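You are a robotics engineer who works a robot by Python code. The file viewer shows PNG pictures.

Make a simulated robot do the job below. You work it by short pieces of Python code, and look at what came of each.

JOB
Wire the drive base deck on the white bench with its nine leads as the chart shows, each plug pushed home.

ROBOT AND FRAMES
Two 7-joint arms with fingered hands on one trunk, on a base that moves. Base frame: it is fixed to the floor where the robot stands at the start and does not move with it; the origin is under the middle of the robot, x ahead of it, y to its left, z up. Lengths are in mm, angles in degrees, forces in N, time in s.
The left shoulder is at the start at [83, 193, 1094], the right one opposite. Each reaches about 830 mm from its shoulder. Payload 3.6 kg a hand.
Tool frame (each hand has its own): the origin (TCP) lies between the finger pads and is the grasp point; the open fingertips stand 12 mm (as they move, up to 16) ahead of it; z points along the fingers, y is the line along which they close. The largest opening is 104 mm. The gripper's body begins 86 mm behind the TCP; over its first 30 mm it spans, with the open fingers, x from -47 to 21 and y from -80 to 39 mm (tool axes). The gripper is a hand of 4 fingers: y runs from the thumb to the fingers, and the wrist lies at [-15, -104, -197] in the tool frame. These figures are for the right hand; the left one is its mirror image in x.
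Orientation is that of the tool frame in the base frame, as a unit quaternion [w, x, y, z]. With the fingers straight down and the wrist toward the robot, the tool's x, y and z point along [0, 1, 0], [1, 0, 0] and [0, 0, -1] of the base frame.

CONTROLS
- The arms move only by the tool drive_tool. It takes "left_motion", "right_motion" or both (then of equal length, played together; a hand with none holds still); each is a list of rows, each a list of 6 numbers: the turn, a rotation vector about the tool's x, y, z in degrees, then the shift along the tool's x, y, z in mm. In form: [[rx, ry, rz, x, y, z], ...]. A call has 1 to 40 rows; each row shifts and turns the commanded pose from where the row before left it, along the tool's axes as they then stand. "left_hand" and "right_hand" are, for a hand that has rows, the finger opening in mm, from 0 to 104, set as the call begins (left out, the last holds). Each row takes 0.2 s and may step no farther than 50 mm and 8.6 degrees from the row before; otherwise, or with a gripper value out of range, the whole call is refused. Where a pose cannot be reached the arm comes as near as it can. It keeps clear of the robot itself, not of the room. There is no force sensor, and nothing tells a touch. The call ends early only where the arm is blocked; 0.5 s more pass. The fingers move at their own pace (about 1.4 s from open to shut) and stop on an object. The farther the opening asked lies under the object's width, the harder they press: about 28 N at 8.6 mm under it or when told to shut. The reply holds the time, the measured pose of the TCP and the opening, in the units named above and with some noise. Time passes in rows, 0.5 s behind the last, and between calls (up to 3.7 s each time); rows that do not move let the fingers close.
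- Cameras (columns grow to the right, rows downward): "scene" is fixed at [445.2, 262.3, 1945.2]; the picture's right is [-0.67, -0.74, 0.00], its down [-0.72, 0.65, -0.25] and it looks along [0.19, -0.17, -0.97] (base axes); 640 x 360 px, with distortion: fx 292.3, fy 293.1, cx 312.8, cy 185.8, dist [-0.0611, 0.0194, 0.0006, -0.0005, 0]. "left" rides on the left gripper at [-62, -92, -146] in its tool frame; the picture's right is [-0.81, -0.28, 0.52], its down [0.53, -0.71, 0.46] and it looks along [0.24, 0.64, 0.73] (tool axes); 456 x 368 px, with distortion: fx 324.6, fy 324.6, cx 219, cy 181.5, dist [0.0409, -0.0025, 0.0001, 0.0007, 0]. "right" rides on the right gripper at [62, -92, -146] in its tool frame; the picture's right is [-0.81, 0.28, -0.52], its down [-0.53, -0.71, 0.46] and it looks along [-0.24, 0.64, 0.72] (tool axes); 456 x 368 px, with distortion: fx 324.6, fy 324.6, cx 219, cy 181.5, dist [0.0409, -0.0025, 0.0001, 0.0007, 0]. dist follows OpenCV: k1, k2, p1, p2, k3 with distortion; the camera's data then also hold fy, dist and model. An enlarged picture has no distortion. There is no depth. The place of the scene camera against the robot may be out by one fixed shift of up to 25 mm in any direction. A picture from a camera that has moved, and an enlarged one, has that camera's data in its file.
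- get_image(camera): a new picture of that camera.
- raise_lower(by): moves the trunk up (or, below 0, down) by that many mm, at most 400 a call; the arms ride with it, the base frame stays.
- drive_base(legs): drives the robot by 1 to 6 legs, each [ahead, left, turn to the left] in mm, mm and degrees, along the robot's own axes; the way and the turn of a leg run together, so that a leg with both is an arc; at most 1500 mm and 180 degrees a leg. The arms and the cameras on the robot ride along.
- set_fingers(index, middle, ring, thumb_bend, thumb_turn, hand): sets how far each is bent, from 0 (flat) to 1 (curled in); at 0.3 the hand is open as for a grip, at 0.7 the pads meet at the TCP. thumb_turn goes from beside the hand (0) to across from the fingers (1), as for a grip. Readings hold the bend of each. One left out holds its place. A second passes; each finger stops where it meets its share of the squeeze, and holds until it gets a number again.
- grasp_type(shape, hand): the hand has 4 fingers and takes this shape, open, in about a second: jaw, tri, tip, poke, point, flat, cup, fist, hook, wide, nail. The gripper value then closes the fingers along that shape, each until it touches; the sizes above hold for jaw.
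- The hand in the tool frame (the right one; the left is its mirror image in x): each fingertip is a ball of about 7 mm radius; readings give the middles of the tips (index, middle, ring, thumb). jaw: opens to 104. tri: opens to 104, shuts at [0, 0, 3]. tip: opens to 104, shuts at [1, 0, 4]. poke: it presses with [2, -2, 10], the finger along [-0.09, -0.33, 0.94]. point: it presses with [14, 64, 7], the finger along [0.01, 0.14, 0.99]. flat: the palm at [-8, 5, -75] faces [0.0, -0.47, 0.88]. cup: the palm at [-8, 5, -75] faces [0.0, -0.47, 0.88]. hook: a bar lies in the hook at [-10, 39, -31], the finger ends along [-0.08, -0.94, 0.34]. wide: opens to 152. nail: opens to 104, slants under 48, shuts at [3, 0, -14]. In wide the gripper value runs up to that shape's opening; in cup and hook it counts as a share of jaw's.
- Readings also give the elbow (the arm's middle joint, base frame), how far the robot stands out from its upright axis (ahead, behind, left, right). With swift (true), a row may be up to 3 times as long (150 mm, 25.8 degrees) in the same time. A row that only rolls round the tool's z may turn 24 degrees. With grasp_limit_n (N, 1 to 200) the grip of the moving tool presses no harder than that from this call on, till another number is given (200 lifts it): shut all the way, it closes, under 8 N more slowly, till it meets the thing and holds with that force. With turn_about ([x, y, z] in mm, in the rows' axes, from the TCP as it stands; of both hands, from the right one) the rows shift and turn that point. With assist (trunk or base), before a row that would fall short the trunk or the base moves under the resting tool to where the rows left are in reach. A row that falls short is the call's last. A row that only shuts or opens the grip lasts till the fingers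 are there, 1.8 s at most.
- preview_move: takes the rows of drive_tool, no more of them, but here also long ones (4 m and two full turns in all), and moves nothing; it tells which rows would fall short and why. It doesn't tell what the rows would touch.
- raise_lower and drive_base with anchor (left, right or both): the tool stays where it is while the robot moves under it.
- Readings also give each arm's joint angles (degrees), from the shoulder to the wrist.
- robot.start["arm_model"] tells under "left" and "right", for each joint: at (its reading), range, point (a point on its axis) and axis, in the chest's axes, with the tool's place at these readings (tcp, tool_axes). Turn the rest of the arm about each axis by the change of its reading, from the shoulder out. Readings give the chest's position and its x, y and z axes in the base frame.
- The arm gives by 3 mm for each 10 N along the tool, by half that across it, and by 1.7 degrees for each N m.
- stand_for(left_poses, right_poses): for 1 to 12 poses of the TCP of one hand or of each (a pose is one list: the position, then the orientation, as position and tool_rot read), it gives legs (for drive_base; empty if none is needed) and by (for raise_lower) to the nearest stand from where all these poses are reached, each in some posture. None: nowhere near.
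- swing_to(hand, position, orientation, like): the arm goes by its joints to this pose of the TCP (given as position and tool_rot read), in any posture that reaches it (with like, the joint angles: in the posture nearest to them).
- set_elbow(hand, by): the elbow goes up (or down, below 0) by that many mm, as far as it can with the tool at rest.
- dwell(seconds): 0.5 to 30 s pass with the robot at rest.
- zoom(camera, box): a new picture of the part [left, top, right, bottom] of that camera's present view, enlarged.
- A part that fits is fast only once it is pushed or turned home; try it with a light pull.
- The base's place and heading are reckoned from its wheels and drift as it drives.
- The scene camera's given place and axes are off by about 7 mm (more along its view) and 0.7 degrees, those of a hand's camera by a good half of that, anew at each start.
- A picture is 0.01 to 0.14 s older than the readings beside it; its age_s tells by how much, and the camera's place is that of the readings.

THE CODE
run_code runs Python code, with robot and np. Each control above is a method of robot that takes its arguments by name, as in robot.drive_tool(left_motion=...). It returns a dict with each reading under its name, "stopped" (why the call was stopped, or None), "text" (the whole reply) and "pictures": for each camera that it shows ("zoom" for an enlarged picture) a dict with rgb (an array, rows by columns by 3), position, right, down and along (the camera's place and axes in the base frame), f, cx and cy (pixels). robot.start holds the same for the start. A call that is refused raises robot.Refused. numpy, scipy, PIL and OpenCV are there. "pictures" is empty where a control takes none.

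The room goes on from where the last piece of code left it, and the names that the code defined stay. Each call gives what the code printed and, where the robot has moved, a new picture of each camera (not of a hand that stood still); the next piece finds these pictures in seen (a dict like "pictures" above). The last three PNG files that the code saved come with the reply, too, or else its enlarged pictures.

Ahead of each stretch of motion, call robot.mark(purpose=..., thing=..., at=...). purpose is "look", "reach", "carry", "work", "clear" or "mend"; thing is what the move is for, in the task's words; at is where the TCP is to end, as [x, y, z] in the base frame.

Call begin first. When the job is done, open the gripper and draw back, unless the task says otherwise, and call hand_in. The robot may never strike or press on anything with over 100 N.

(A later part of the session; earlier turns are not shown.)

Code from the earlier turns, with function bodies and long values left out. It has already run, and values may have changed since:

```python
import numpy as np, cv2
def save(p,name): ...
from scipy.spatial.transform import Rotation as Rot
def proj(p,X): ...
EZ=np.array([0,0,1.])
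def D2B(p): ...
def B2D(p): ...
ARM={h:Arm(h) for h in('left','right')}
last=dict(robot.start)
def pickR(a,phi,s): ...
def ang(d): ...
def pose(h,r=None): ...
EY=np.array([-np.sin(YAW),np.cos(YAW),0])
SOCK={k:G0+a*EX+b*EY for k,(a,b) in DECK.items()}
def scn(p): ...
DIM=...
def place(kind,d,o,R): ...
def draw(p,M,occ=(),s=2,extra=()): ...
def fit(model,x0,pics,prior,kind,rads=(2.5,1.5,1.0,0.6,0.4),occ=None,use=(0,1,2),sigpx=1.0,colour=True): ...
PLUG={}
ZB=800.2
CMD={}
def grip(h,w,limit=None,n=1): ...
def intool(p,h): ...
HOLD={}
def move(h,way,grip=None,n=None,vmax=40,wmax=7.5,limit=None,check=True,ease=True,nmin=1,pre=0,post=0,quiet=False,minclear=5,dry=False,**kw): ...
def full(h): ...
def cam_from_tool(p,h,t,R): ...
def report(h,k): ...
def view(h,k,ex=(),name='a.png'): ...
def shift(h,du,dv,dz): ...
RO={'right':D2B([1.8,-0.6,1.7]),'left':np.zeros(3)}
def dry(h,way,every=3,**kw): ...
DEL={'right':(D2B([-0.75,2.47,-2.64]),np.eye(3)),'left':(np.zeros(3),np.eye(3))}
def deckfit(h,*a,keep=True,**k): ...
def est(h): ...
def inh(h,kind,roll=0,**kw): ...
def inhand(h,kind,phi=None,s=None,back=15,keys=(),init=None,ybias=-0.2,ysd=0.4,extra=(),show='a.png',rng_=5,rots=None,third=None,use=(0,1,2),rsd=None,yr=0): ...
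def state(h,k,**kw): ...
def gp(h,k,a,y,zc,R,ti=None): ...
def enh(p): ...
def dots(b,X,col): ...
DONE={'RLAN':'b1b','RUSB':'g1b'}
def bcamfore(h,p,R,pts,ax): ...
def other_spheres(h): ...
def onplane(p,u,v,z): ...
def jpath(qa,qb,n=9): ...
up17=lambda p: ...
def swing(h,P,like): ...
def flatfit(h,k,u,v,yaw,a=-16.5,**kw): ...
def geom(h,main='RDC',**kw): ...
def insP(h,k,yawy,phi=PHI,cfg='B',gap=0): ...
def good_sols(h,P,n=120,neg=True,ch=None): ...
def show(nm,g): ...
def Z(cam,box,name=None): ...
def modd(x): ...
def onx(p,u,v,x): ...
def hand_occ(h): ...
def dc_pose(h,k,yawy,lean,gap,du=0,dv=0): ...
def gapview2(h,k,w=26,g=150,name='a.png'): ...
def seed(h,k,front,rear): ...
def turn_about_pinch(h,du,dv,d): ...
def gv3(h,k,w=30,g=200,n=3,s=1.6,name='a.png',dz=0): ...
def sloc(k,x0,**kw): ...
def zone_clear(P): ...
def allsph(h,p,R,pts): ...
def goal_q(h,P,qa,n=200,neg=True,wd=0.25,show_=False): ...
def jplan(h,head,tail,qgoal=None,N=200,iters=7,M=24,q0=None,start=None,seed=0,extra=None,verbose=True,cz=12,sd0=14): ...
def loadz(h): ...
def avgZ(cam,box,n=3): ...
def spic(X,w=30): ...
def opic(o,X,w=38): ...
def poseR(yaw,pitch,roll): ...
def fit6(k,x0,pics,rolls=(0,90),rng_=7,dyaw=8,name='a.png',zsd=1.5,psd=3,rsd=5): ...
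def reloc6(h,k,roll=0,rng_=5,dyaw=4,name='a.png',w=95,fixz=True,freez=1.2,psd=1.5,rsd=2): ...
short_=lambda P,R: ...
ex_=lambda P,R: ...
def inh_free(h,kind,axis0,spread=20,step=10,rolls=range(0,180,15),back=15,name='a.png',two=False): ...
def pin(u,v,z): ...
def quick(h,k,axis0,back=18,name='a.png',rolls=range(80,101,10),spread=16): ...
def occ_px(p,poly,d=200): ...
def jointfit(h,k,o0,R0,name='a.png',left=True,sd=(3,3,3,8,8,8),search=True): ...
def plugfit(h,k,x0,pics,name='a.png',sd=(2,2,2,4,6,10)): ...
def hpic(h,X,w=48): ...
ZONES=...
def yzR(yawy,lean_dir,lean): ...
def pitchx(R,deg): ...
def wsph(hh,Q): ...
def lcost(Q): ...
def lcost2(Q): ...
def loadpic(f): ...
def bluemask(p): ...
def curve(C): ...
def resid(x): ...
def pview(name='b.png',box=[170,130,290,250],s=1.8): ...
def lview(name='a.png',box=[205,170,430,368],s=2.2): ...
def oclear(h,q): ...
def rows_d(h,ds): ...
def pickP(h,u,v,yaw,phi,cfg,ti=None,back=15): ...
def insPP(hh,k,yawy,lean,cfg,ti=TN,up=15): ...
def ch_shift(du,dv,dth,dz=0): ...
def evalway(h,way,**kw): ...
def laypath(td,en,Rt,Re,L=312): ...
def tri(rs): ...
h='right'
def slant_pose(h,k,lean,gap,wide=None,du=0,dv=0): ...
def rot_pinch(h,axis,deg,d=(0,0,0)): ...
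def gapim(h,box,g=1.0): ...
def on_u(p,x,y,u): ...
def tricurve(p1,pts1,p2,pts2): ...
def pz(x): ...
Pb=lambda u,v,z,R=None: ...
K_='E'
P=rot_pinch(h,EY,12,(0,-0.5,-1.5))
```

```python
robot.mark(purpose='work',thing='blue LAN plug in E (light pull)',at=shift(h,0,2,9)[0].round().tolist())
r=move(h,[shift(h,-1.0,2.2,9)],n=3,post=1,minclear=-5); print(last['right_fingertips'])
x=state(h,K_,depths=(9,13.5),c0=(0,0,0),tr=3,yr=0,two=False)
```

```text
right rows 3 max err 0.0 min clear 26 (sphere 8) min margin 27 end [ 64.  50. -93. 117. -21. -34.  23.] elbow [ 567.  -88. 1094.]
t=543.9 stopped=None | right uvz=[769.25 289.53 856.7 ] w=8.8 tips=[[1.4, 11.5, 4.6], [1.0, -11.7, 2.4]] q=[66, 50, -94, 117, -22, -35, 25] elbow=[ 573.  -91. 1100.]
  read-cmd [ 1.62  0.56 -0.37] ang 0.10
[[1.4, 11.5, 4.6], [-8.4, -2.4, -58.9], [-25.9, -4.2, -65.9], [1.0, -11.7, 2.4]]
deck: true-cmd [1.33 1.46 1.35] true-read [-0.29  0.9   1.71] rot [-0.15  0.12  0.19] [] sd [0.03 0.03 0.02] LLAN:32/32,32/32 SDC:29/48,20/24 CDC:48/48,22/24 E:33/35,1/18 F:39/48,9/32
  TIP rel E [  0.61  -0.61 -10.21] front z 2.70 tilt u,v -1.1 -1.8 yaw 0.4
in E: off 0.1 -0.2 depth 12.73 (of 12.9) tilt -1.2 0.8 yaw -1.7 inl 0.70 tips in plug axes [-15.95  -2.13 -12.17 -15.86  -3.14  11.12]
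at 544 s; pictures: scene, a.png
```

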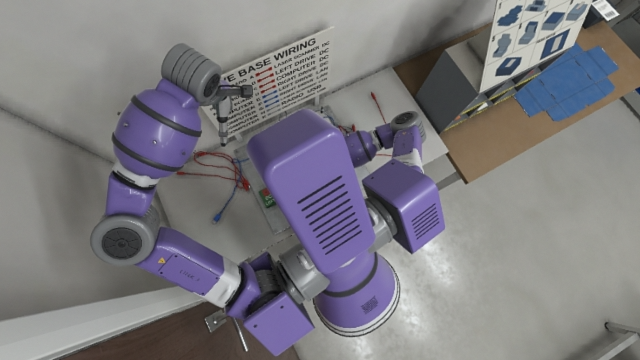

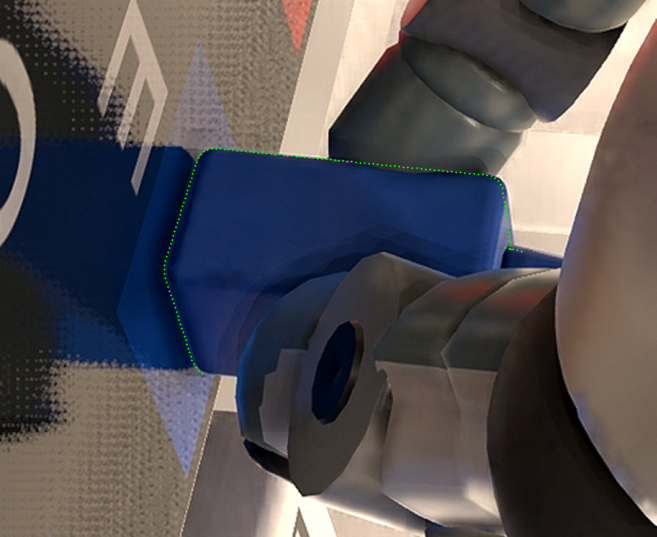

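```python
r=move(h,[shift(h,0,-1,-5)],n=2,minclear=-5)
DONE['E']='b3a'
robot.mark(purpose='clear',thing='blue LAN plug in E',at=shift(h,-50,5,55)[0].round().tolist())
r=move(h,[shift(h,-3,1,4),shift(h,-22,2,22),shift(h,-50,8,55)],vmax=18,pre=2,grip=22,minclear=-5,post=1)
pview('b.png',box=[185,135,275,230])
save(cv2.resize(gapim('left',[195,170,350,350]),None,fx=2.4,fy=2.4,interpolation=cv2.INTER_CUBIC),'c.png')
tt,Rt=est(h); pr=cam_from_tool(full(h),h,tt,Rt); u_,v_=proj(pr,D2B([870,500,820])); print(u_,v_)
save(cv2.resize(gapim(h,[u_-55,v_-60,u_+55,v_+40]),None,fx=2.2,fy=2.2,interpolation=cv2.INTER_CUBIC),'a.png')
```

```text
right rows 2 max err 0.0 min clear 27 (sphere 8) min margin 27 end [ 64.  50. -94. 116. -23. -34.  25.] elbow [ 568.  -87. 1094.]
t=544.6 stopped=None | right uvz=[768.53 287.9  856.5 ] w=8.8 tips=[[1.4, 11.5, 4.6], [0.0, -10.8, 2.7]] q=[65, 50, -94, 117, -23, -34, 25] elbow=[ 570.  -90. 1095.]
  read-cmd [ 0.9  -0.07  4.43] ang 0.46
right rows 6 max err 0.0 min clear 34 (sphere 8) min margin 12 end [ 66.  53. -95. 132. -18. -46.  18.] elbow [ 564. -100. 1107.]
t=547.4 stopped=None | right uvz=[717.22 295.22 907.2 ] w=23.6 tips=[[-0.3, 19.0, 4.4], [0.3, -19.1, 3.6]] q=[66, 53, -95, 133, -18, -47, 19] elbow=[ 567.  -99. 1105.]
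  read-cmd [-0.41 -0.76  0.13] ang 0.10
197.69277638348285 171.53546319004082
at 547 s; pictures: scene, right, b.png, c.png, a.png
```

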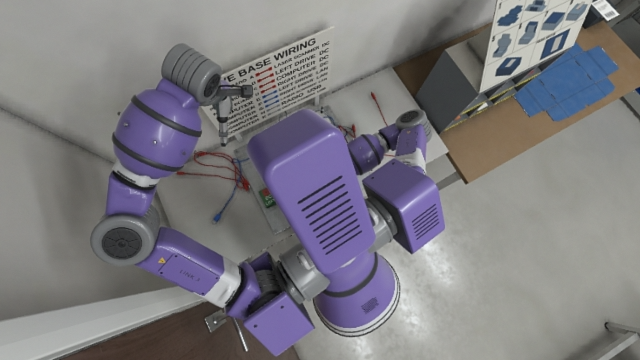

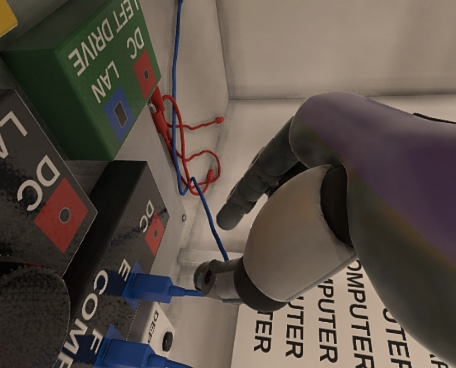

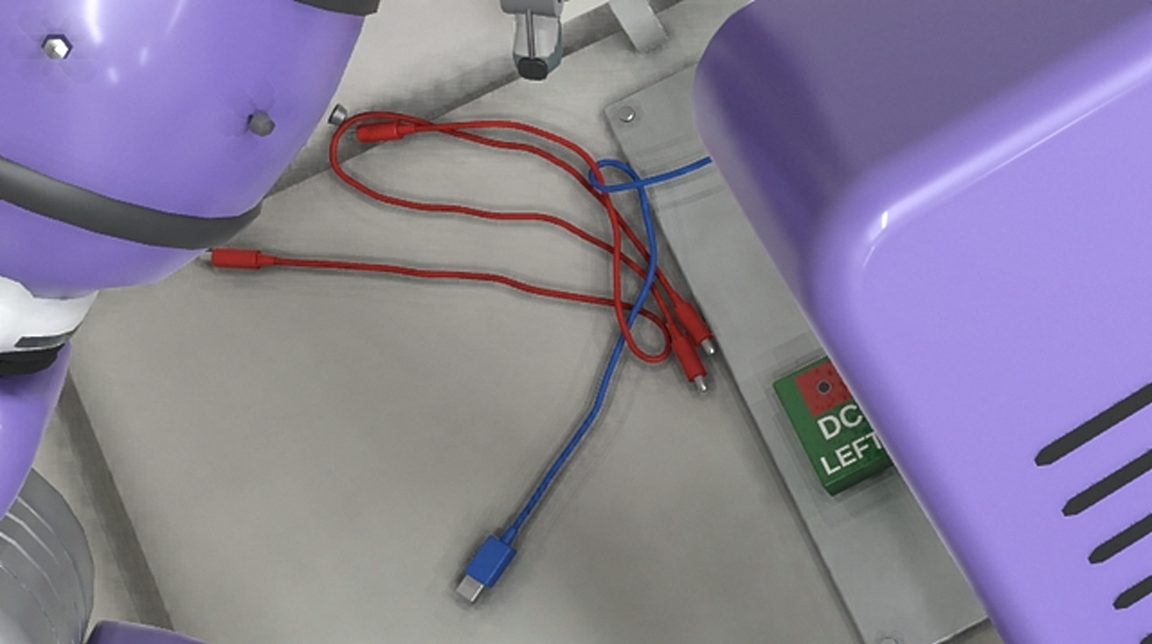

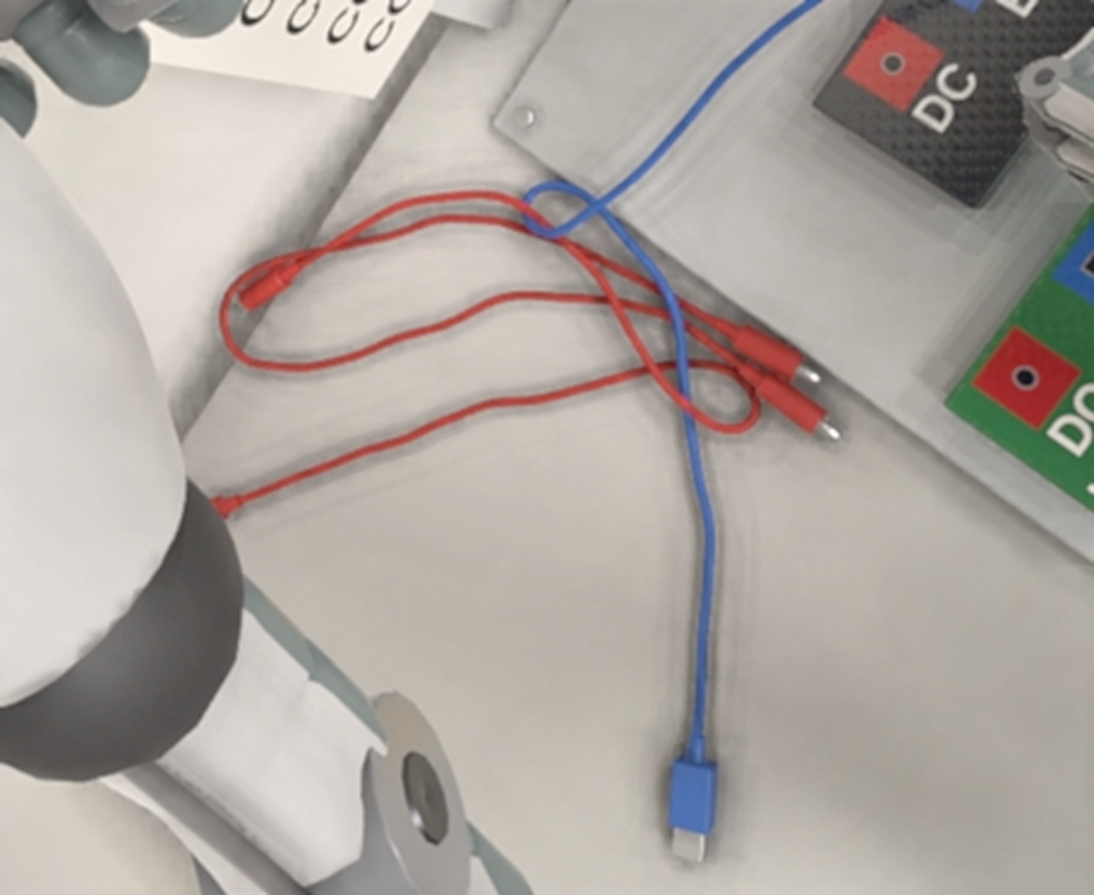

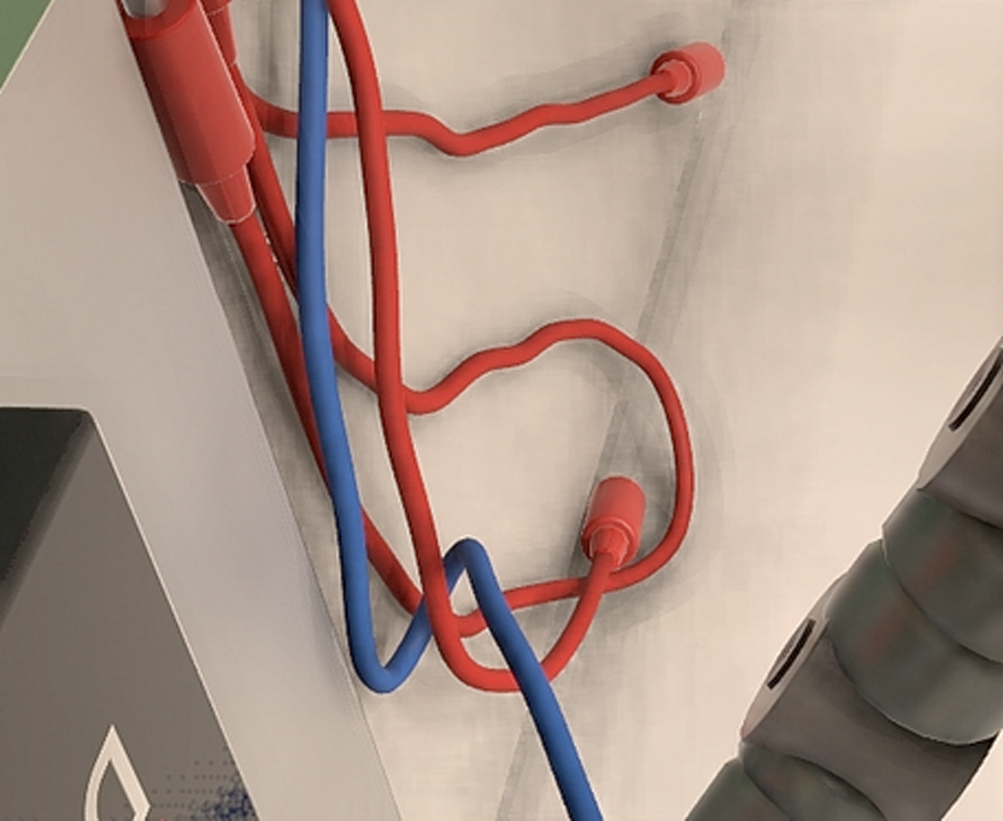

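```python
k='b3b'; pp=scn(avgZ('scene',[185,135,275,230],1)); s_=1.8
a=onplane(pp,478/s_,581/s_,806.7); b=onplane(pp,503/s_,542/s_,806.7); yw=np.degrees(np.arctan2(a[1]-b[1],a[0]-b[0])); print(a,yw)
xs=fit6(k,[a[0],a[1],yw],[spic(D2B(a),w=22),opic('left',D2B(a)-10*ang(yw),w=30)],rolls=(0,90),name='a.png')
for nm,ch in [('here',None),('0,+25,+3',ch_shift(0,25,3)),('0,+50,0',ch_shift(0,50,0)),('-40,0,0',ch_shift(-40,0,0)),('-40,+40,0',ch_shift(-40,40,0)),('down60',ch_shift(0,0,0,-60)),('up50',ch_shift(0,0,0,50))]:
    s=nm
    for lean in [35,42,50]:
        g=good_sols(h,insP(h,'LLAN',0,lean,gap=5),n=80,ch=ch); s+=' | %d:%s'%(lean,'--' if g is None else '%s m%.0f'%(g[0].round(),g[1]))
    print(s)
print(ARM[h].lo,ARM[h].hi)
```

```text
[671.33 631.05 806.7 ] 122.99639697268373
b3b roll 0 [670.7  630.14 810.52 119.6    3.24  -1.45] score 0.46 0.54
b3b roll 90 [671.44 631.2  810.2  120.65  -2.8   91.03] score 0.37 0.46
here | 35:[  22.  -17.  -49.   95.  -60. -104.   26.] m6 | 42:[  26.  -17.  -52.   88.  -62. -108.   27.] m6 | 50:[  29.  -19.  -54.   80.  -64. -111.   26.] m4
0,+25,+3 | 35:[ 101.   -6. -126.  102.   58. -106.  115.] m9 | 42:[ 104.  -13. -132.   96.   67. -103.  113.] m10 | 50:[  23.  -17.  -48.   88.  -70. -108.   22.] m6
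0,+50,0 | 35:[  18.  -11.  -46.  105.  -60. -102.   21.] m12 | 42:[  21.  -12.  -48.   99.  -63. -105.   21.] m10 | 50:[  21.  -15.  -48.   92.  -70. -105.   19.] m8
-40,0,0 | 35:[  33.  -13.  -51.   90.  -49. -108.   31.] m7 | 42:[  34.  -16.  -52.   83.  -53. -109.   29.] m6 | 50:[  95.  -18. -127.   75.   58. -110.   92.] m5
-40,+40,0 | 35:[  25.  -13.  -43.   98.  -56. -101.   22.] m10 | 42:[  26.  -15.  -44.   92.  -61. -102.   21.] m8 | 50:[ 100.  -14. -132.   85.   63. -106.   99.] m9
down60 | 35:[ 109.  -11. -120.  102.   66. -108.  112.] m7 | 42:[  27.  -21.  -51.   96.  -67. -112.   16.] m2 | 50:[ 107.  -21. -126.   89.   73. -112.  102.] m2
up50 | 35:[  27.  -11.  -55.   87.  -50. -105.   39.] m10 | 42:[  29.  -14.  -56.   80.  -54. -106.   37.] m9 | 50:[  30.  -18.  -56.   70.  -58. -108.   36.] m5
[ -66.  -23. -147.    2. -164. -115. -172.] [170. 147. 147. 144. 164. 115. 172.]
at 547 s; pictures: a.png
```

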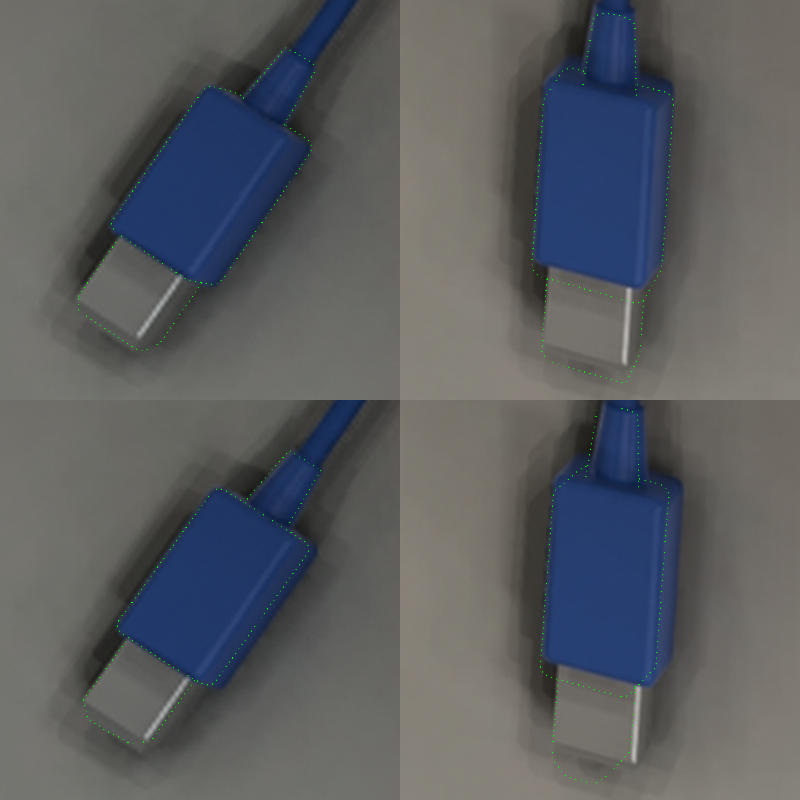

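```python
PLUG[k]=np.array([671.2,629.0,ZB+6.46,121.5]); DEL[h]=(D2B([1.3,-0.2,0.3]),np.eye(3))
ZONES.append(([760,265,0],[860,420,925]))
Rp=pickR(ang(PLUG[k][3]),47,1)
tail=[gp(h,k,-24,-4,65,Rp),gp(h,k,-16,0,28,Rp)]
show('pick',good_sols(h,gp(h,k,-15.5,0,8,Rp),n=80))
way=jplan(h,[],tail,extra=short_,iters=8); print(evalway(h,way,vmax=38)); print(np.array([B2D(p[0]) for p in way]).round())
```

```text
pick [ 59.  -0. -81.  70.  34. -26.  64.] m23 cl21 el[ 584.  166. 1016.]
cost 28.9 pen(marg,sing,clear,cords,other,body,cam) [0. 0. 0. 0. 0. 0. 0.] from [ 66.  53. -95. 133. -18. -46.  18.] to [ 69.   5. -88.  83.  31. -31.  81.]
{'n': 17, 'err': np.float64(0.0), 'clear': 41, 'marg': 12, 'q6': 31, 'oc': 206, 'cam': 0, 'dq': 9, 'end': array([ 57.,   0., -75.,  74.,  34., -31.,  61.])}
[[704. 347. 903.]
 [695. 390. 905.]
 [689. 425. 908.]
 [688. 453. 909.]
 [689. 475. 908.]
 [694. 492. 903.]
 [700. 507. 897.]
 [706. 520. 889.]
 [709. 535. 880.]
 [708. 553. 872.]
 [698. 576. 867.]
 [681. 604. 868.]
 [680. 613. 831.]]
at 547 s; pictures: none, as the robot has not moved
```

```python
robot.mark(purpose='reach',thing='blue LAN lead, second plug',at=gp(h,k,-15.5,0,8,Rp)[0].round().tolist())
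r=move(h,way,vmax=38,grip=26,post=1,limit=10)
x=reloc6(h,k,0,name='a.png',w=130,rng_=6,dyaw=4)
```

```text
right rows 17 max err 0.0 min clear 41 (sphere 9) min margin 12 end [ 57.   0. -75.  74.  34. -31.  61.] elbow [ 578.  162. 1010.]
t=551.4 stopped=None | right uvz=[682.16 610.25 832.6 ] w=25.1 tips=[[0.0, 19.8, 3.8], [0.6, -21.4, 3.3]] q=[56, 0, -74, 74, 34, -32, 59] elbow=[ 575.  162. 1006.]
  read-cmd [ 2.15 -2.43  1.82] ang 0.35
b3b [671.44 631.31 805.5  120.28   0.04  -0.77] dz -1.16 +- 0.91 score 0.64 0.79 tips(a,left,up) [-18.23 -18.78  29.26 -19.01  22.41  30.04]
at 551 s; pictures: scene, right, a.png
```

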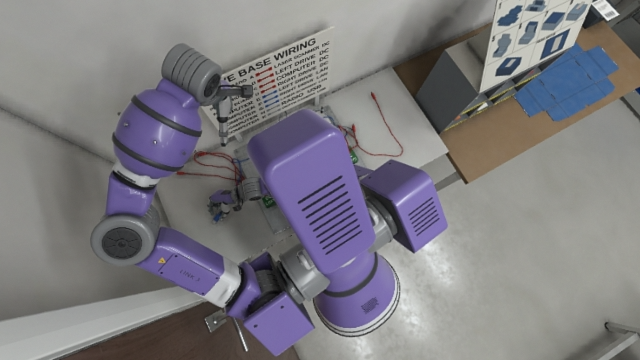

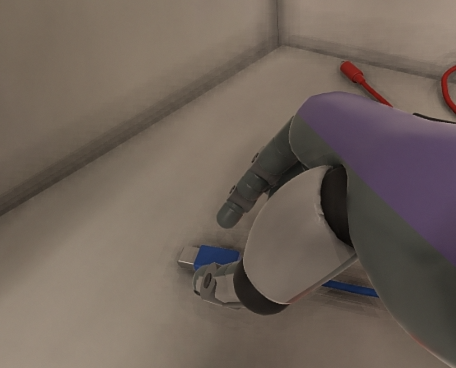

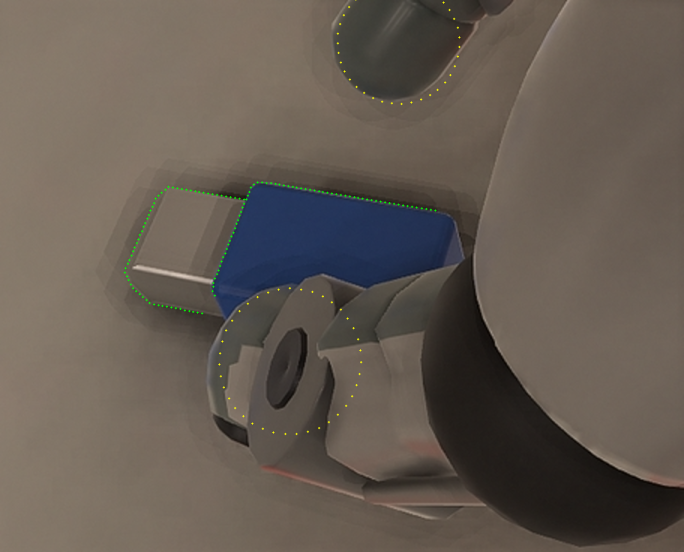

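```python
Rp=pickR(ang(PLUG[k][3]),47,1)
r=move(h,[gp(h,k,-15.5,0.5,17,Rp),gp(h,k,-15.5,0.5,8,Rp)],vmax=8,minclear=-50,post=1)
x=reloc6(h,k,0,name='a.png',w=130,rng_=3,dyaw=2); print(last['right_fingertips'])
```

```text
right rows 4 max err 0.0 min clear 20 (sphere 9) min margin 22 end [ 55.  -1. -76.  69.  32. -28.  61.] elbow [ 571.  170. 1006.]
t=552.5 stopped=None | right uvz=[680.97 616.55 812.7 ] w=25.4 tips=[[0.0, 19.8, 3.8], [0.6, -21.4, 3.3]] q=[54, -2, -74, 70, 32, -29, 59] elbow=[ 568.  167. 1000.]
  read-cmd [0.88 1.08 3.09] ang 0.28
b3b [672.48 630.36 805.41 120.55  -0.07  -0.04] dz -1.25 +- 0.53 score 0.68 0.78 tips(a,left,up) [-15.02 -19.81   9.35 -14.73  21.39  10.13]
[[0.0, 19.8, 3.8], [-8.7, -3.2, -47.1], [-24.4, -7.6, -54.9], [0.6, -21.4, 3.3]]
at 553 s; pictures: scene, right, a.png
```

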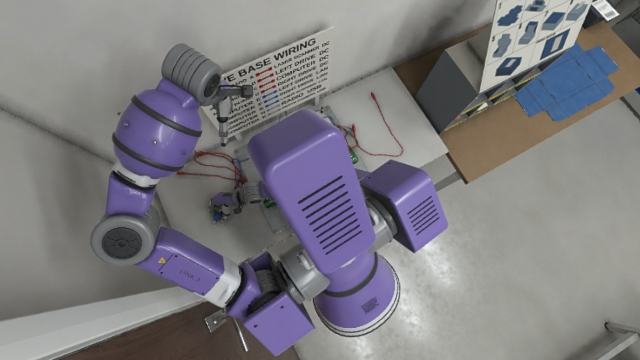

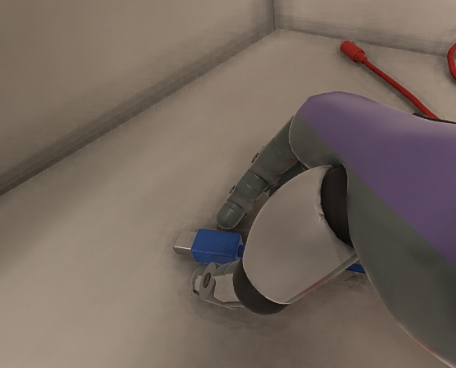

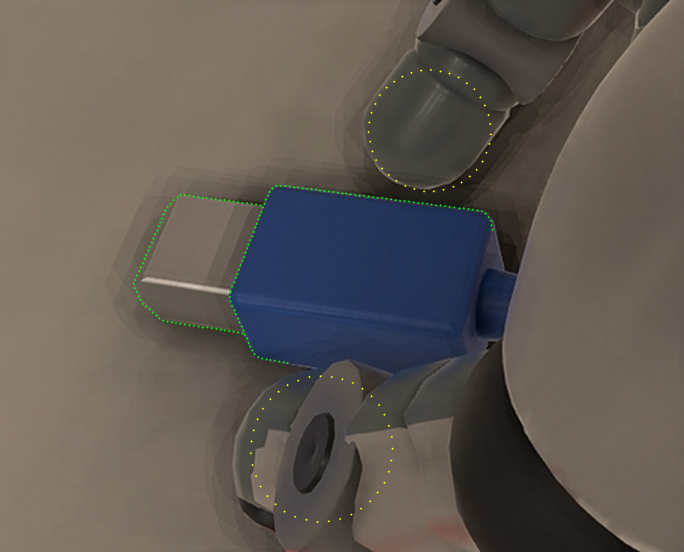

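```python
r=move(h,[gp(h,k,-15.5,0.6,7.7,Rp)],n=1,minclear=-50)
r=grip(h,6,limit=12); print(last['right_fingertips'])
robot.mark(purpose='carry',thing='blue LAN lead, second plug to LEFT DRIVE LAN',at=(SOCK['LLAN']+EZ*25).round().tolist())
r=move(h,[shift(h,3,-4,36)],n=4,ease=False,minclear=-50); print(last['right_fingertips'])
x=inh(h,'lan',0,phi=47,back=15.5)
```

```text
right rows 1 max err 0.0 min clear 18 (sphere 9) min margin 21 end [ 55.  -2. -75.  69.  32. -28.  59.] elbow [ 568.  171. 1004.]
t=553.2 stopped=None | right uvz=[682.65 615.23 811.5 ] w=28.7 tips=[[0.0, 19.8, 3.8], [1.6, -21.1, 1.8]] q=[54, -2, -74, 70, 32, -29, 59] elbow=[ 565.  171. 1005.]
  read-cmd [1.38 0.62 3.44] ang 0.16
t=554.3 stopped=None | right uvz=[681.87 614.62 810.8 ] w=19.9 tips=[[0.5, 13.1, 2.6], [0.7, -15.3, 1.8]] q=[54, -2, -74, 70, 32, -29, 59] elbow=[ 565.  171. 1005.]
[[0.5, 13.1, 2.6], [-9.5, -2.0, -55.5], [-24.8, -7.2, -62.1], [0.7, -15.3, 1.8]]
right rows 4 max err 0.0 min clear 27 (sphere 9) min margin 22 end [ 57.   1. -74.  77.  31. -34.  63.] elbow [ 579.  158. 1010.]
t=555.4 stopped=None | right uvz=[684.29 612.04 846.5 ] w=13.5 tips=[[1.6, 13.6, 4.0], [0.9, -13.7, 2.6]] q=[56, 1, -73, 77, 31, -35, 62] elbow=[ 577.  158. 1006.]
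  read-cmd [0.02 1.43 2.44] ang 0.24
[[1.6, 13.6, 4.0], [-7.9, -1.3, -57.6], [-25.7, -4.9, -65.0], [0.9, -13.7, 2.6]]
inhand x [ 1.66 -0.76  3.62 -1.34  1.4  -2.1 ] inl 0.74 tip [21.23 -1.85 25.94] centre-mid [-0.7   3.66] back 17.1
  tips in plug axes [-16.87  14.44  -3.04 -17.32 -12.87  -4.24]
at 555 s; pictures: scene, right, a.png
```

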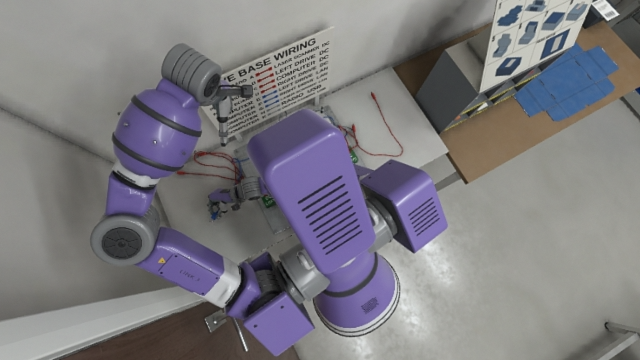

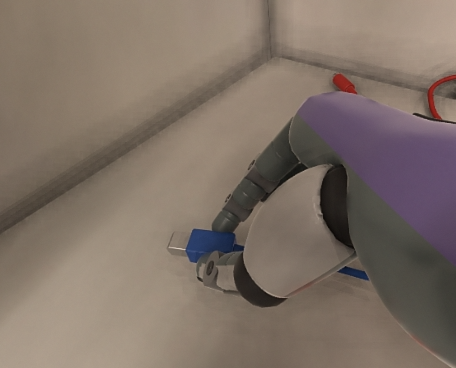

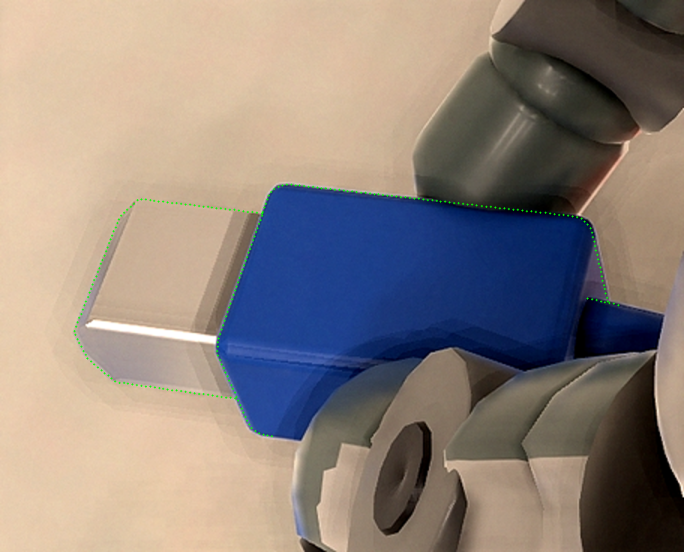

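```python
R1=CMD[h][1]
w=[(D2B([700,608,940]),R1),(D2B([725,612,1045]),pitchx(R1,15))]
e=evalway(h,w,vmax=25); print(e)
r=move(h,w,vmax=25,post=1)
pview('b.png',box=[180,130,275,225])
save(cv2.resize(gapim('left',[195,170,350,350]),None,fx=2.2,fy=2.2,interpolation=cv2.INTER_CUBIC),'c.png')
```

```text
{'n': 10, 'err': np.float64(0.0), 'clear': 67, 'marg': 24, 'q6': 36, 'oc': 130, 'cam': 0, 'dq': 4, 'end': array([ 69.,   2., -68., 101.,  18., -58.,  84.])}
right rows 10 max err 0.0 min clear 67 (sphere 9) min margin 24 end [ 69.   2. -68. 101.  18. -58.  84.] elbow [ 630.  157. 1061.]
t=557.8 stopped=None | right uvz=[ 724.77  611.14 1046.6 ] w=13.7 tips=[[1.6, 13.6, 4.0], [0.9, -13.7, 2.6]] q=[65, 0, -64, 101, 17, -60, 78] elbow=[ 616.  166. 1044.]
  read-cmd [-0.23 -0.86  1.6 ] ang 0.10
at 560 s; pictures: scene, right, b.png, c.png
```

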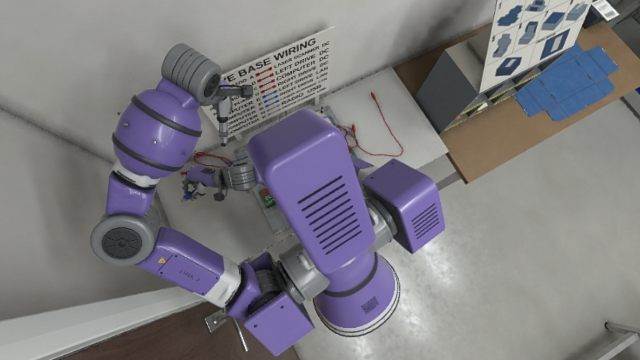

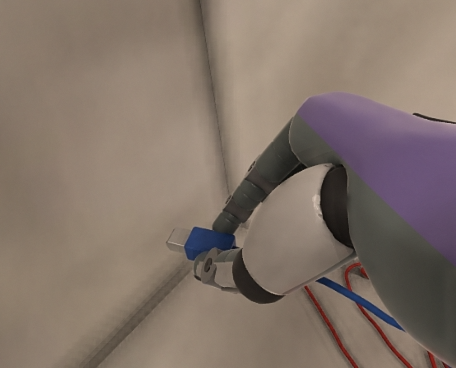

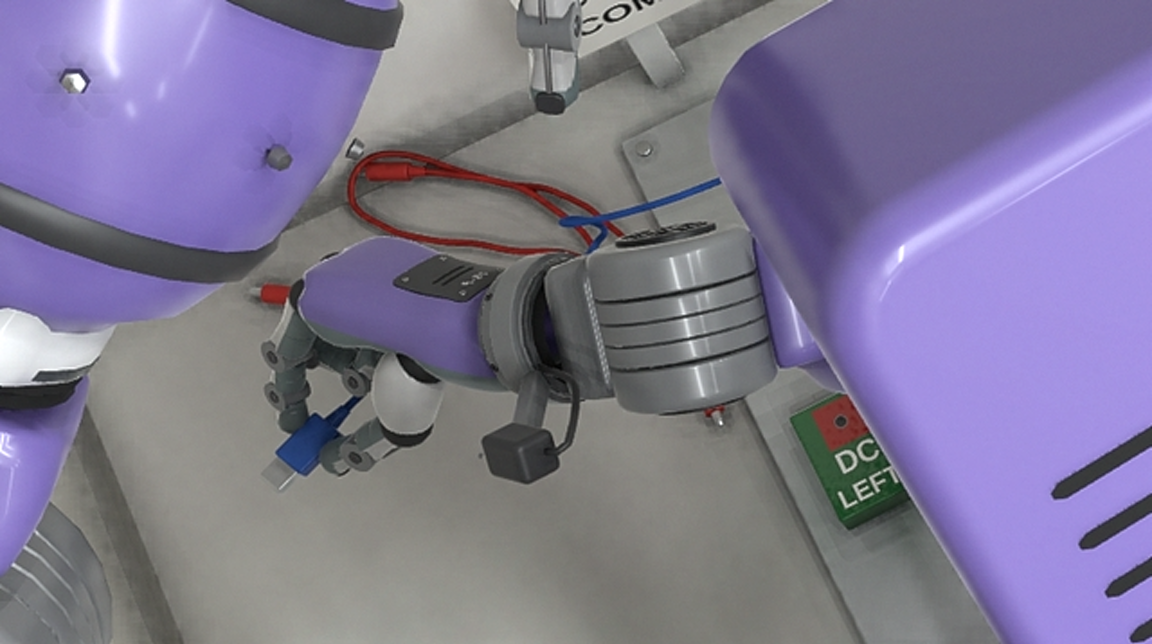

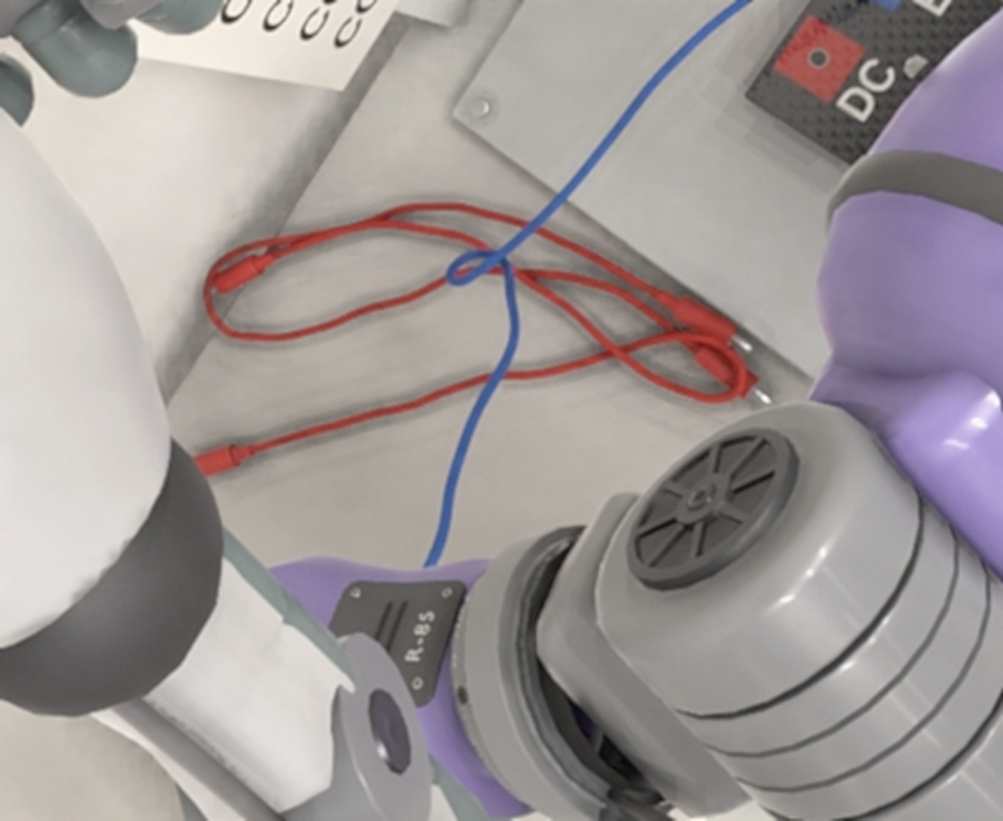

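```python
K_='LLAN'; inhand(h,'lan',phi=47,s=1,init=True,back=15.5,show='a.png')
for lean in [40,44,48]:
    P=slant_pose(h,K_,lean,5); show('lean %d'%lean,good_sols(h,P,n=80)); print(B2D(P[1]@HOLD[h]['R'][:,0]))
LEAN=43
tail=[slant_pose(h,K_,LEAN,70,du=25,dv=8),slant_pose(h,K_,LEAN,14)]
hi_=lambda P,R:short_(P,R)+np.maximum(0,1040-P[:,4:14,2]).mean(1)*0.08+np.maximum(0,770-P[:,8:18,0]).mean(1)*0.08
way=jplan(h,[],tail,extra=hi_,iters=8); print(evalway(h,way,vmax=28)); print(np.array([B2D(p[0]) for p in way]).round())
dry(h,way+[slant_pose(h,K_,LEAN,-18)],vmax=28,every=4)
```

```text
inhand x [ 2.93 -0.34  4.37  2.95  4.02  2.76] inl 0.72 tip [22.48  0.97 26.35] centre-mid [-0.47  4.56] back 18.1
   lean 40 [ 101.  -13. -124.   95.   60. -107.  105.] m8 cl68 el[ 667.  239. 1192.]
[-0.    0.19 -0.98]
   lean 44 [ 103.  -18. -128.   91.   66. -105.  104.] m5 cl65 el[ 657.  263. 1204.]
[ 0.    0.12 -0.99]
   lean 48 [  98.  -18. -126.   86.   63. -111.   98.] m4 cl62 el[ 652.  265. 1182.]
[ 0.    0.05 -1.  ]
cost 29.1 pen(marg,sing,clear,cords,other,body,cam) [0.2 0.  0.  0.  0.  0.  0. ] from [ 66.   1. -64. 101.  17. -59.  80.] to [  33.  -22.  -50.   94.  -62. -114.   11.]
{'n': 18, 'err': np.float64(0.0), 'clear': 75, 'marg': 4, 'q6': 61, 'oc': 87, 'cam': 0, 'dq': 23, 'end': array([ 103.,  -16., -126.,   93.,   65., -107.,  104.])}
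[[ 743.  597. 1048.]
 [ 757.  584. 1050.]
 [ 768.  572. 1050.]
 [ 777.  561. 1049.]
 [ 785.  550. 1047.]
 [ 790.  537. 1043.]
 [ 794.  521. 1037.]
 [ 793.  501. 1027.]
 [ 787.  475. 1012.]
 [ 773.  442.  992.]
 [ 744.  405.  968.]
 [ 697.  365.  941.]
 [ 672.  357.  885.]]
right rows 20 max err 0.0 min clear 43 (sphere 9) min margin 2 end [  97.  -16. -127.   88.   60. -107.  102.] elbow [ 656.  253. 1174.]
[ 736.  603. 1047.] [ 67.   1. -64. 101.  17. -61.  79.] 0.0 138 [ 623.  160. 1053.]
[ 785.  549. 1047.] [ 77.   4. -73. 104.   6. -77.  77.] 0.0 123 [ 654.  152. 1093.]
[ 791.  486. 1019.] [  82.    0.  -84.  102.    0. -101.   73.] 0.0 125 [ 660.  172. 1113.]
[748. 409. 970.] [ 113.  -11. -117.   98.   52. -105.  101.] 0.0 152 [ 677.  231. 1258.]
[681. 360. 916.] [ 109.  -16. -124.   95.   70. -106.  103.] 0.0 107 [ 665.  255. 1237.]
every row is in reach
at 560 s; pictures: scene, a.png
```

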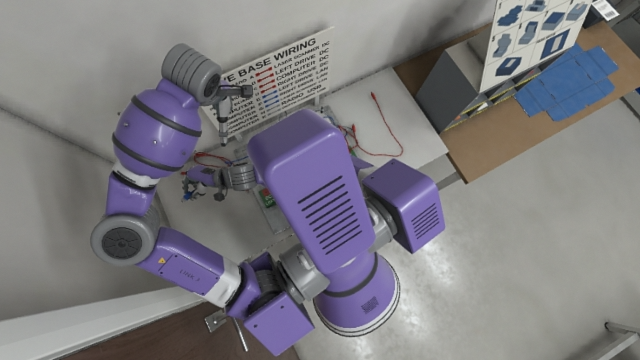

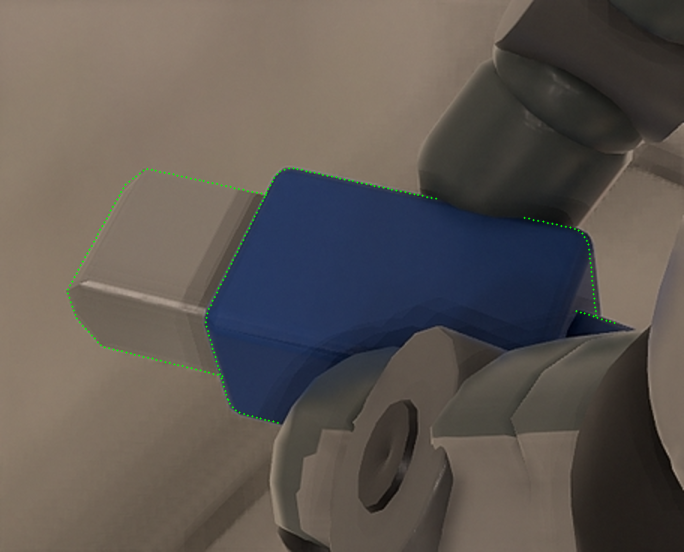

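```python
LEAN=41
way[-2:]=[slant_pose(h,K_,LEAN,70,du=25,dv=8),slant_pose(h,K_,LEAN,14)]
r=move(h,way,vmax=26,post=1); print(last['right_fingertips'],last['right_gripper_width'])
save(cv2.resize(full('left')['rgb'],None,fx=2,fy=2,interpolation=cv2.INTER_CUBIC),'c.png')
t,R=pose(h); deckfit(h,main=K_,init=(t+RO[h],R),show=None,search=4)
x=inhand(h,'lan',phi=50,s=1,back=18,show=None,rots=[(a,b,c) for a in (-4,3) for b in (-6,0,6) for c in (-4,2,8)]); report(h,K_); view(h,K_)
```

```text
right rows 19 max err 0.0 min clear 77 (sphere 9) min margin 2 end [ 104.  -15. -126.   95.   65. -105.  106.] elbow [ 665.  250. 1211.]
t=563.9 stopped=None | right uvz=[670.52 355.94 885.8 ] w=12.4 tips=[[1.9, 12.3, 3.7], [0.9, -13.7, 2.6]] q=[95, -10, -117, 95, 54, -115, 100] elbow=[ 667.  219. 1166.]
  read-cmd [-1.6   0.04  0.8 ] ang 0.21
[[1.9, 12.3, 3.7], [-7.9, -1.3, -57.6], [-25.7, -4.9, -65.0], [0.9, -13.7, 2.6]] 12.4
deck: true-cmd [-1.43 -1.22  1.64] true-read [ 0.17 -1.26  0.84] rot [-0.09  0.37  0.07] [] sd [0.04 0.07 0.05] LDC:31/48,23/24 LLAN:36/48,32/32 SDC:32/32,22/24 CDC:48/48,24/24 E:23/48,8/32
  TIP rel LLAN [-2.81 -1.12 12.93] front z 25.66 tilt u,v -0.1 9.9 yaw -0.0
inhand x [-0.07 -0.52  3.23 -1.84 -1.69  1.68] inl 0.65 tip [22.36 -0.32 26.14] centre-mid [-0.52  3.23] back 18.0
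  TIP rel LLAN [-4.09 -1.14 13.22] front z 26.04 tilt u,v -1.1 7.1 yaw 4.7
at 564 s; pictures: scene, right, c.png, a.png
```

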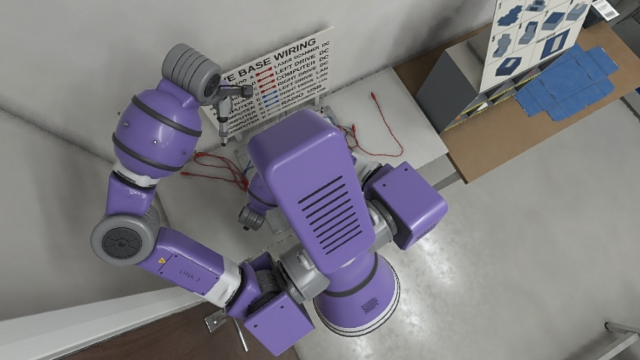

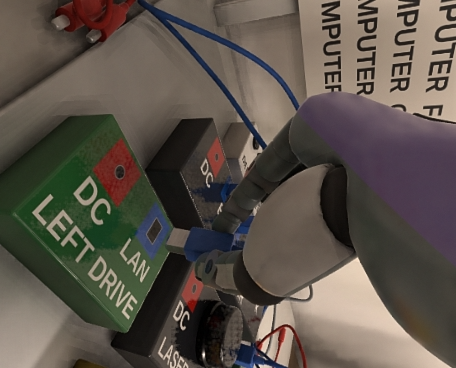

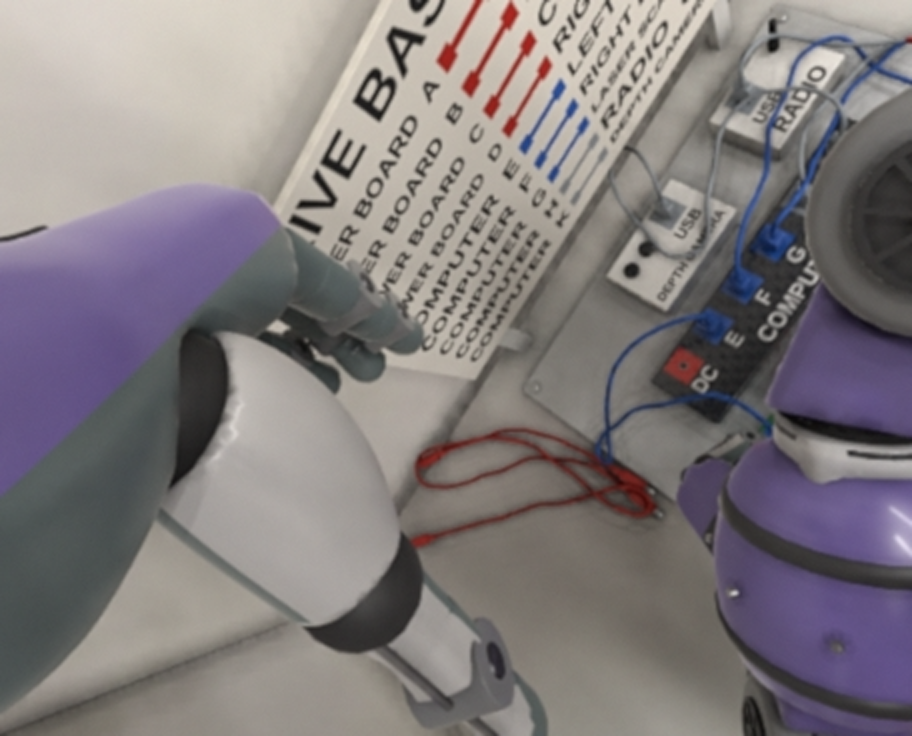

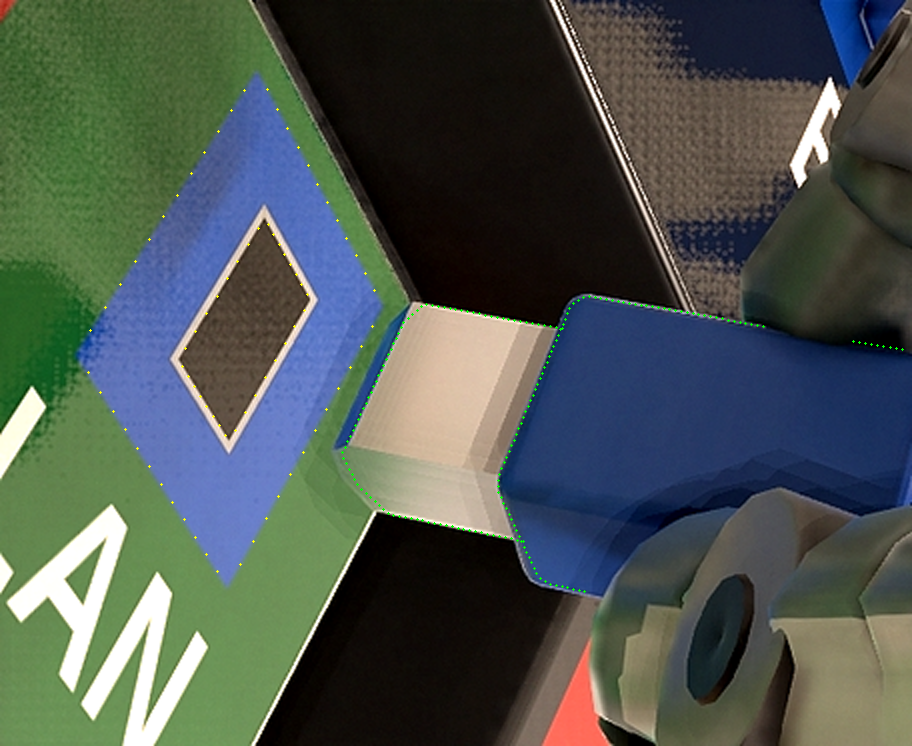

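```python
def refit(h,kind,starts,box=None,ysd=0.5,name='a.png',colour=True):
    H=HOLD[h]; c=intool(full(h),h); u,v=proj(c,H['o']-8*H['R'][:,0]); p=intool(avgZ(h,box or [u-44,v-36,u+44,v+36],4),h); p['occ']=hand_occ(h)
    mid=np.array(last[h+'_fingertips'])[[0,3]].mean(0); o0,R0=H['o'].copy(),H['R'].copy(); bk=(o0-mid)@R0[:,0]
    def pz(x): Rr=R0@Rot.from_euler('xyz',x[3:],degrees=True).as_matrix(); return o0-bk*R0[:,0]+R0@x[:3]+bk*Rr[:,0],Rr
    mod=lambda x:[place(kind,DIM[kind],*pz(x))]; out=[]
    for s in starts:
        s=np.array(s,float)
        def pr(x):
            o,Rr=pz(x); cen=o-Rr[:,0]*((o-mid)@Rr[:,0]); return np.r_[(cen[1]-mid[1]+0.3)/ysd,(x-s)/np.array([3,3,3,.01 if kind=='dc' else 5,6,6])]
        x,inf=fit(mod,s,[p],pr,kind,rads=(.8,.5,.3,.25),colour=colour); o,Rr=pz(x); out.append((inf['inl'],x)); print('  ',x,inf['inl'],'tip',o+Rr[:,0]*DIM[kind]['l'])
    x=max(out,key=lambda a:a[0])[1]; o,Rr=pz(x); H.update(o=o,R=Rr)
    if name: save(draw(p,mod(x)),name)
refit(h,'lan',[(0,0,0,0,0,0),(0.6,0,0,3,2,0),(0.6,0,0.8,0,3,1),(0.5,0,-0.8,3,0,0)],colour=False); report(h,K_)
```

```text
[-0.16 -0.16 -0.35  0.3  -0.07 -0.03] 0.65 tip [22.44 -0.5  25.8 ]
   [-0.12 -0.15 -0.22  1.71  3.69 -1.85] 0.86 tip [23.68 -1.54 24.4 ]
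   [-0.15 -0.19 -0.27  1.55  3.69 -1.83] 0.84 tip [23.69 -1.56 24.35]
   [ 0.01  0.    0.03  2.07  3.73 -1.91] 0.83 tip [23.62 -1.41 24.65]
  TIP rel LLAN [-5.42  0.93 13.71] front z 26.39 tilt u,v -3.2 10.6 yaw 3.3
at 564 s; pictures: a.png
```

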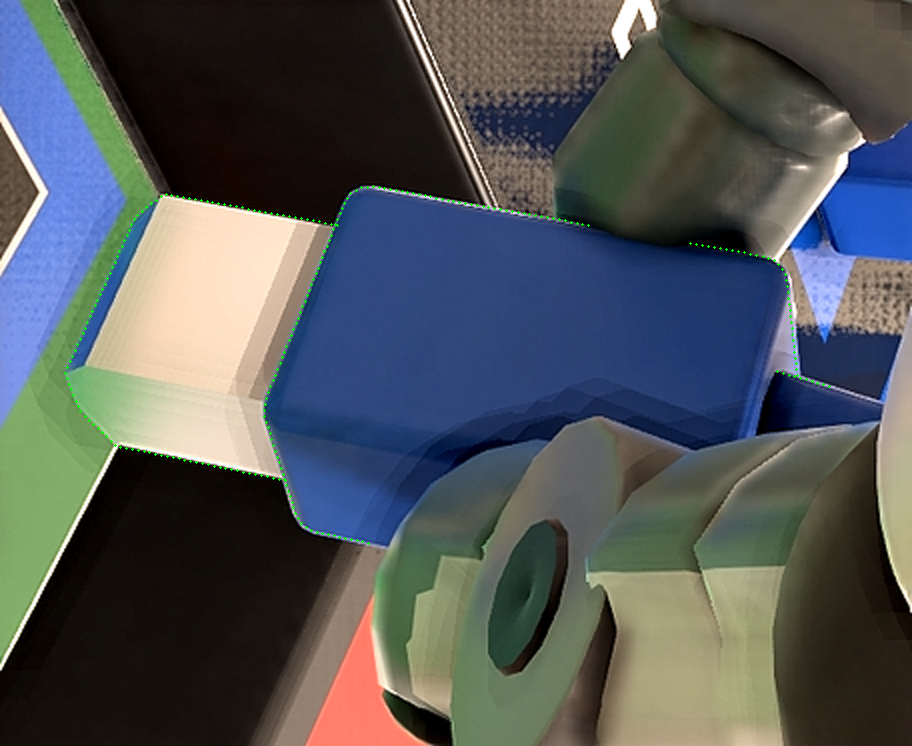

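```python
robot.mark(purpose='work',thing='blue LAN plug into LEFT DRIVE LAN',at=slant_pose(h,K_,LEAN,-13)[0].round().tolist())
DEL[h]=(D2B([-0.8,-0.8,2.2]),DEL[h][1])
r=move(h,[slant_pose(h,K_,42,2.2)],n=4,post=1,minclear=0)
t,R=pose(h); deckfit(h,main=K_,init=(t+RO[h],R),show=None,search=4)
refit(h,'lan',[(0,0,0,0,0,0)],colour=False,name=None); report(h,K_); view(h,K_)
```

```text
right rows 4 max err 0.0 min clear 65 (sphere 9) min margin 7 end [ 101.  -16. -127.   90.   64. -107.  108.] elbow [ 659.  256. 1196.]
t=565.2 stopped=None | right uvz=[676.85 355.39 873.9 ] w=12.4 tips=[[1.9, 12.3, 3.7], [0.9, -13.7, 2.6]] q=[94, -12, -120, 90, 54, -115, 103] elbow=[ 659.  233. 1158.]
  read-cmd [1.61 0.48 0.84] ang 0.37
deck: true-cmd [ 1.19 -0.44  1.53] true-read [-0.42 -0.92  0.69] rot [-0.    0.14  0.18] [] sd [0.04 0.07 0.05] LDC:46/48,23/24 LLAN:38/39,23/23 SDC:28/28,22/23 CDC:48/48,24/24 E:21/48,5/32
  TIP rel LLAN [2.01 0.51 1.54] front z 14.26 tilt u,v 0.0 10.1 yaw -0.2
   [-0.02 -0.02 -0.07  0.46 -0.01  0.02] 0.82 tip [23.71 -1.55 24.34]
  TIP rel LLAN [2.01 0.57 1.57] front z 14.29 tilt u,v 0.1 10.1 yaw -0.6
at 565 s; pictures: scene, right, a.png
```

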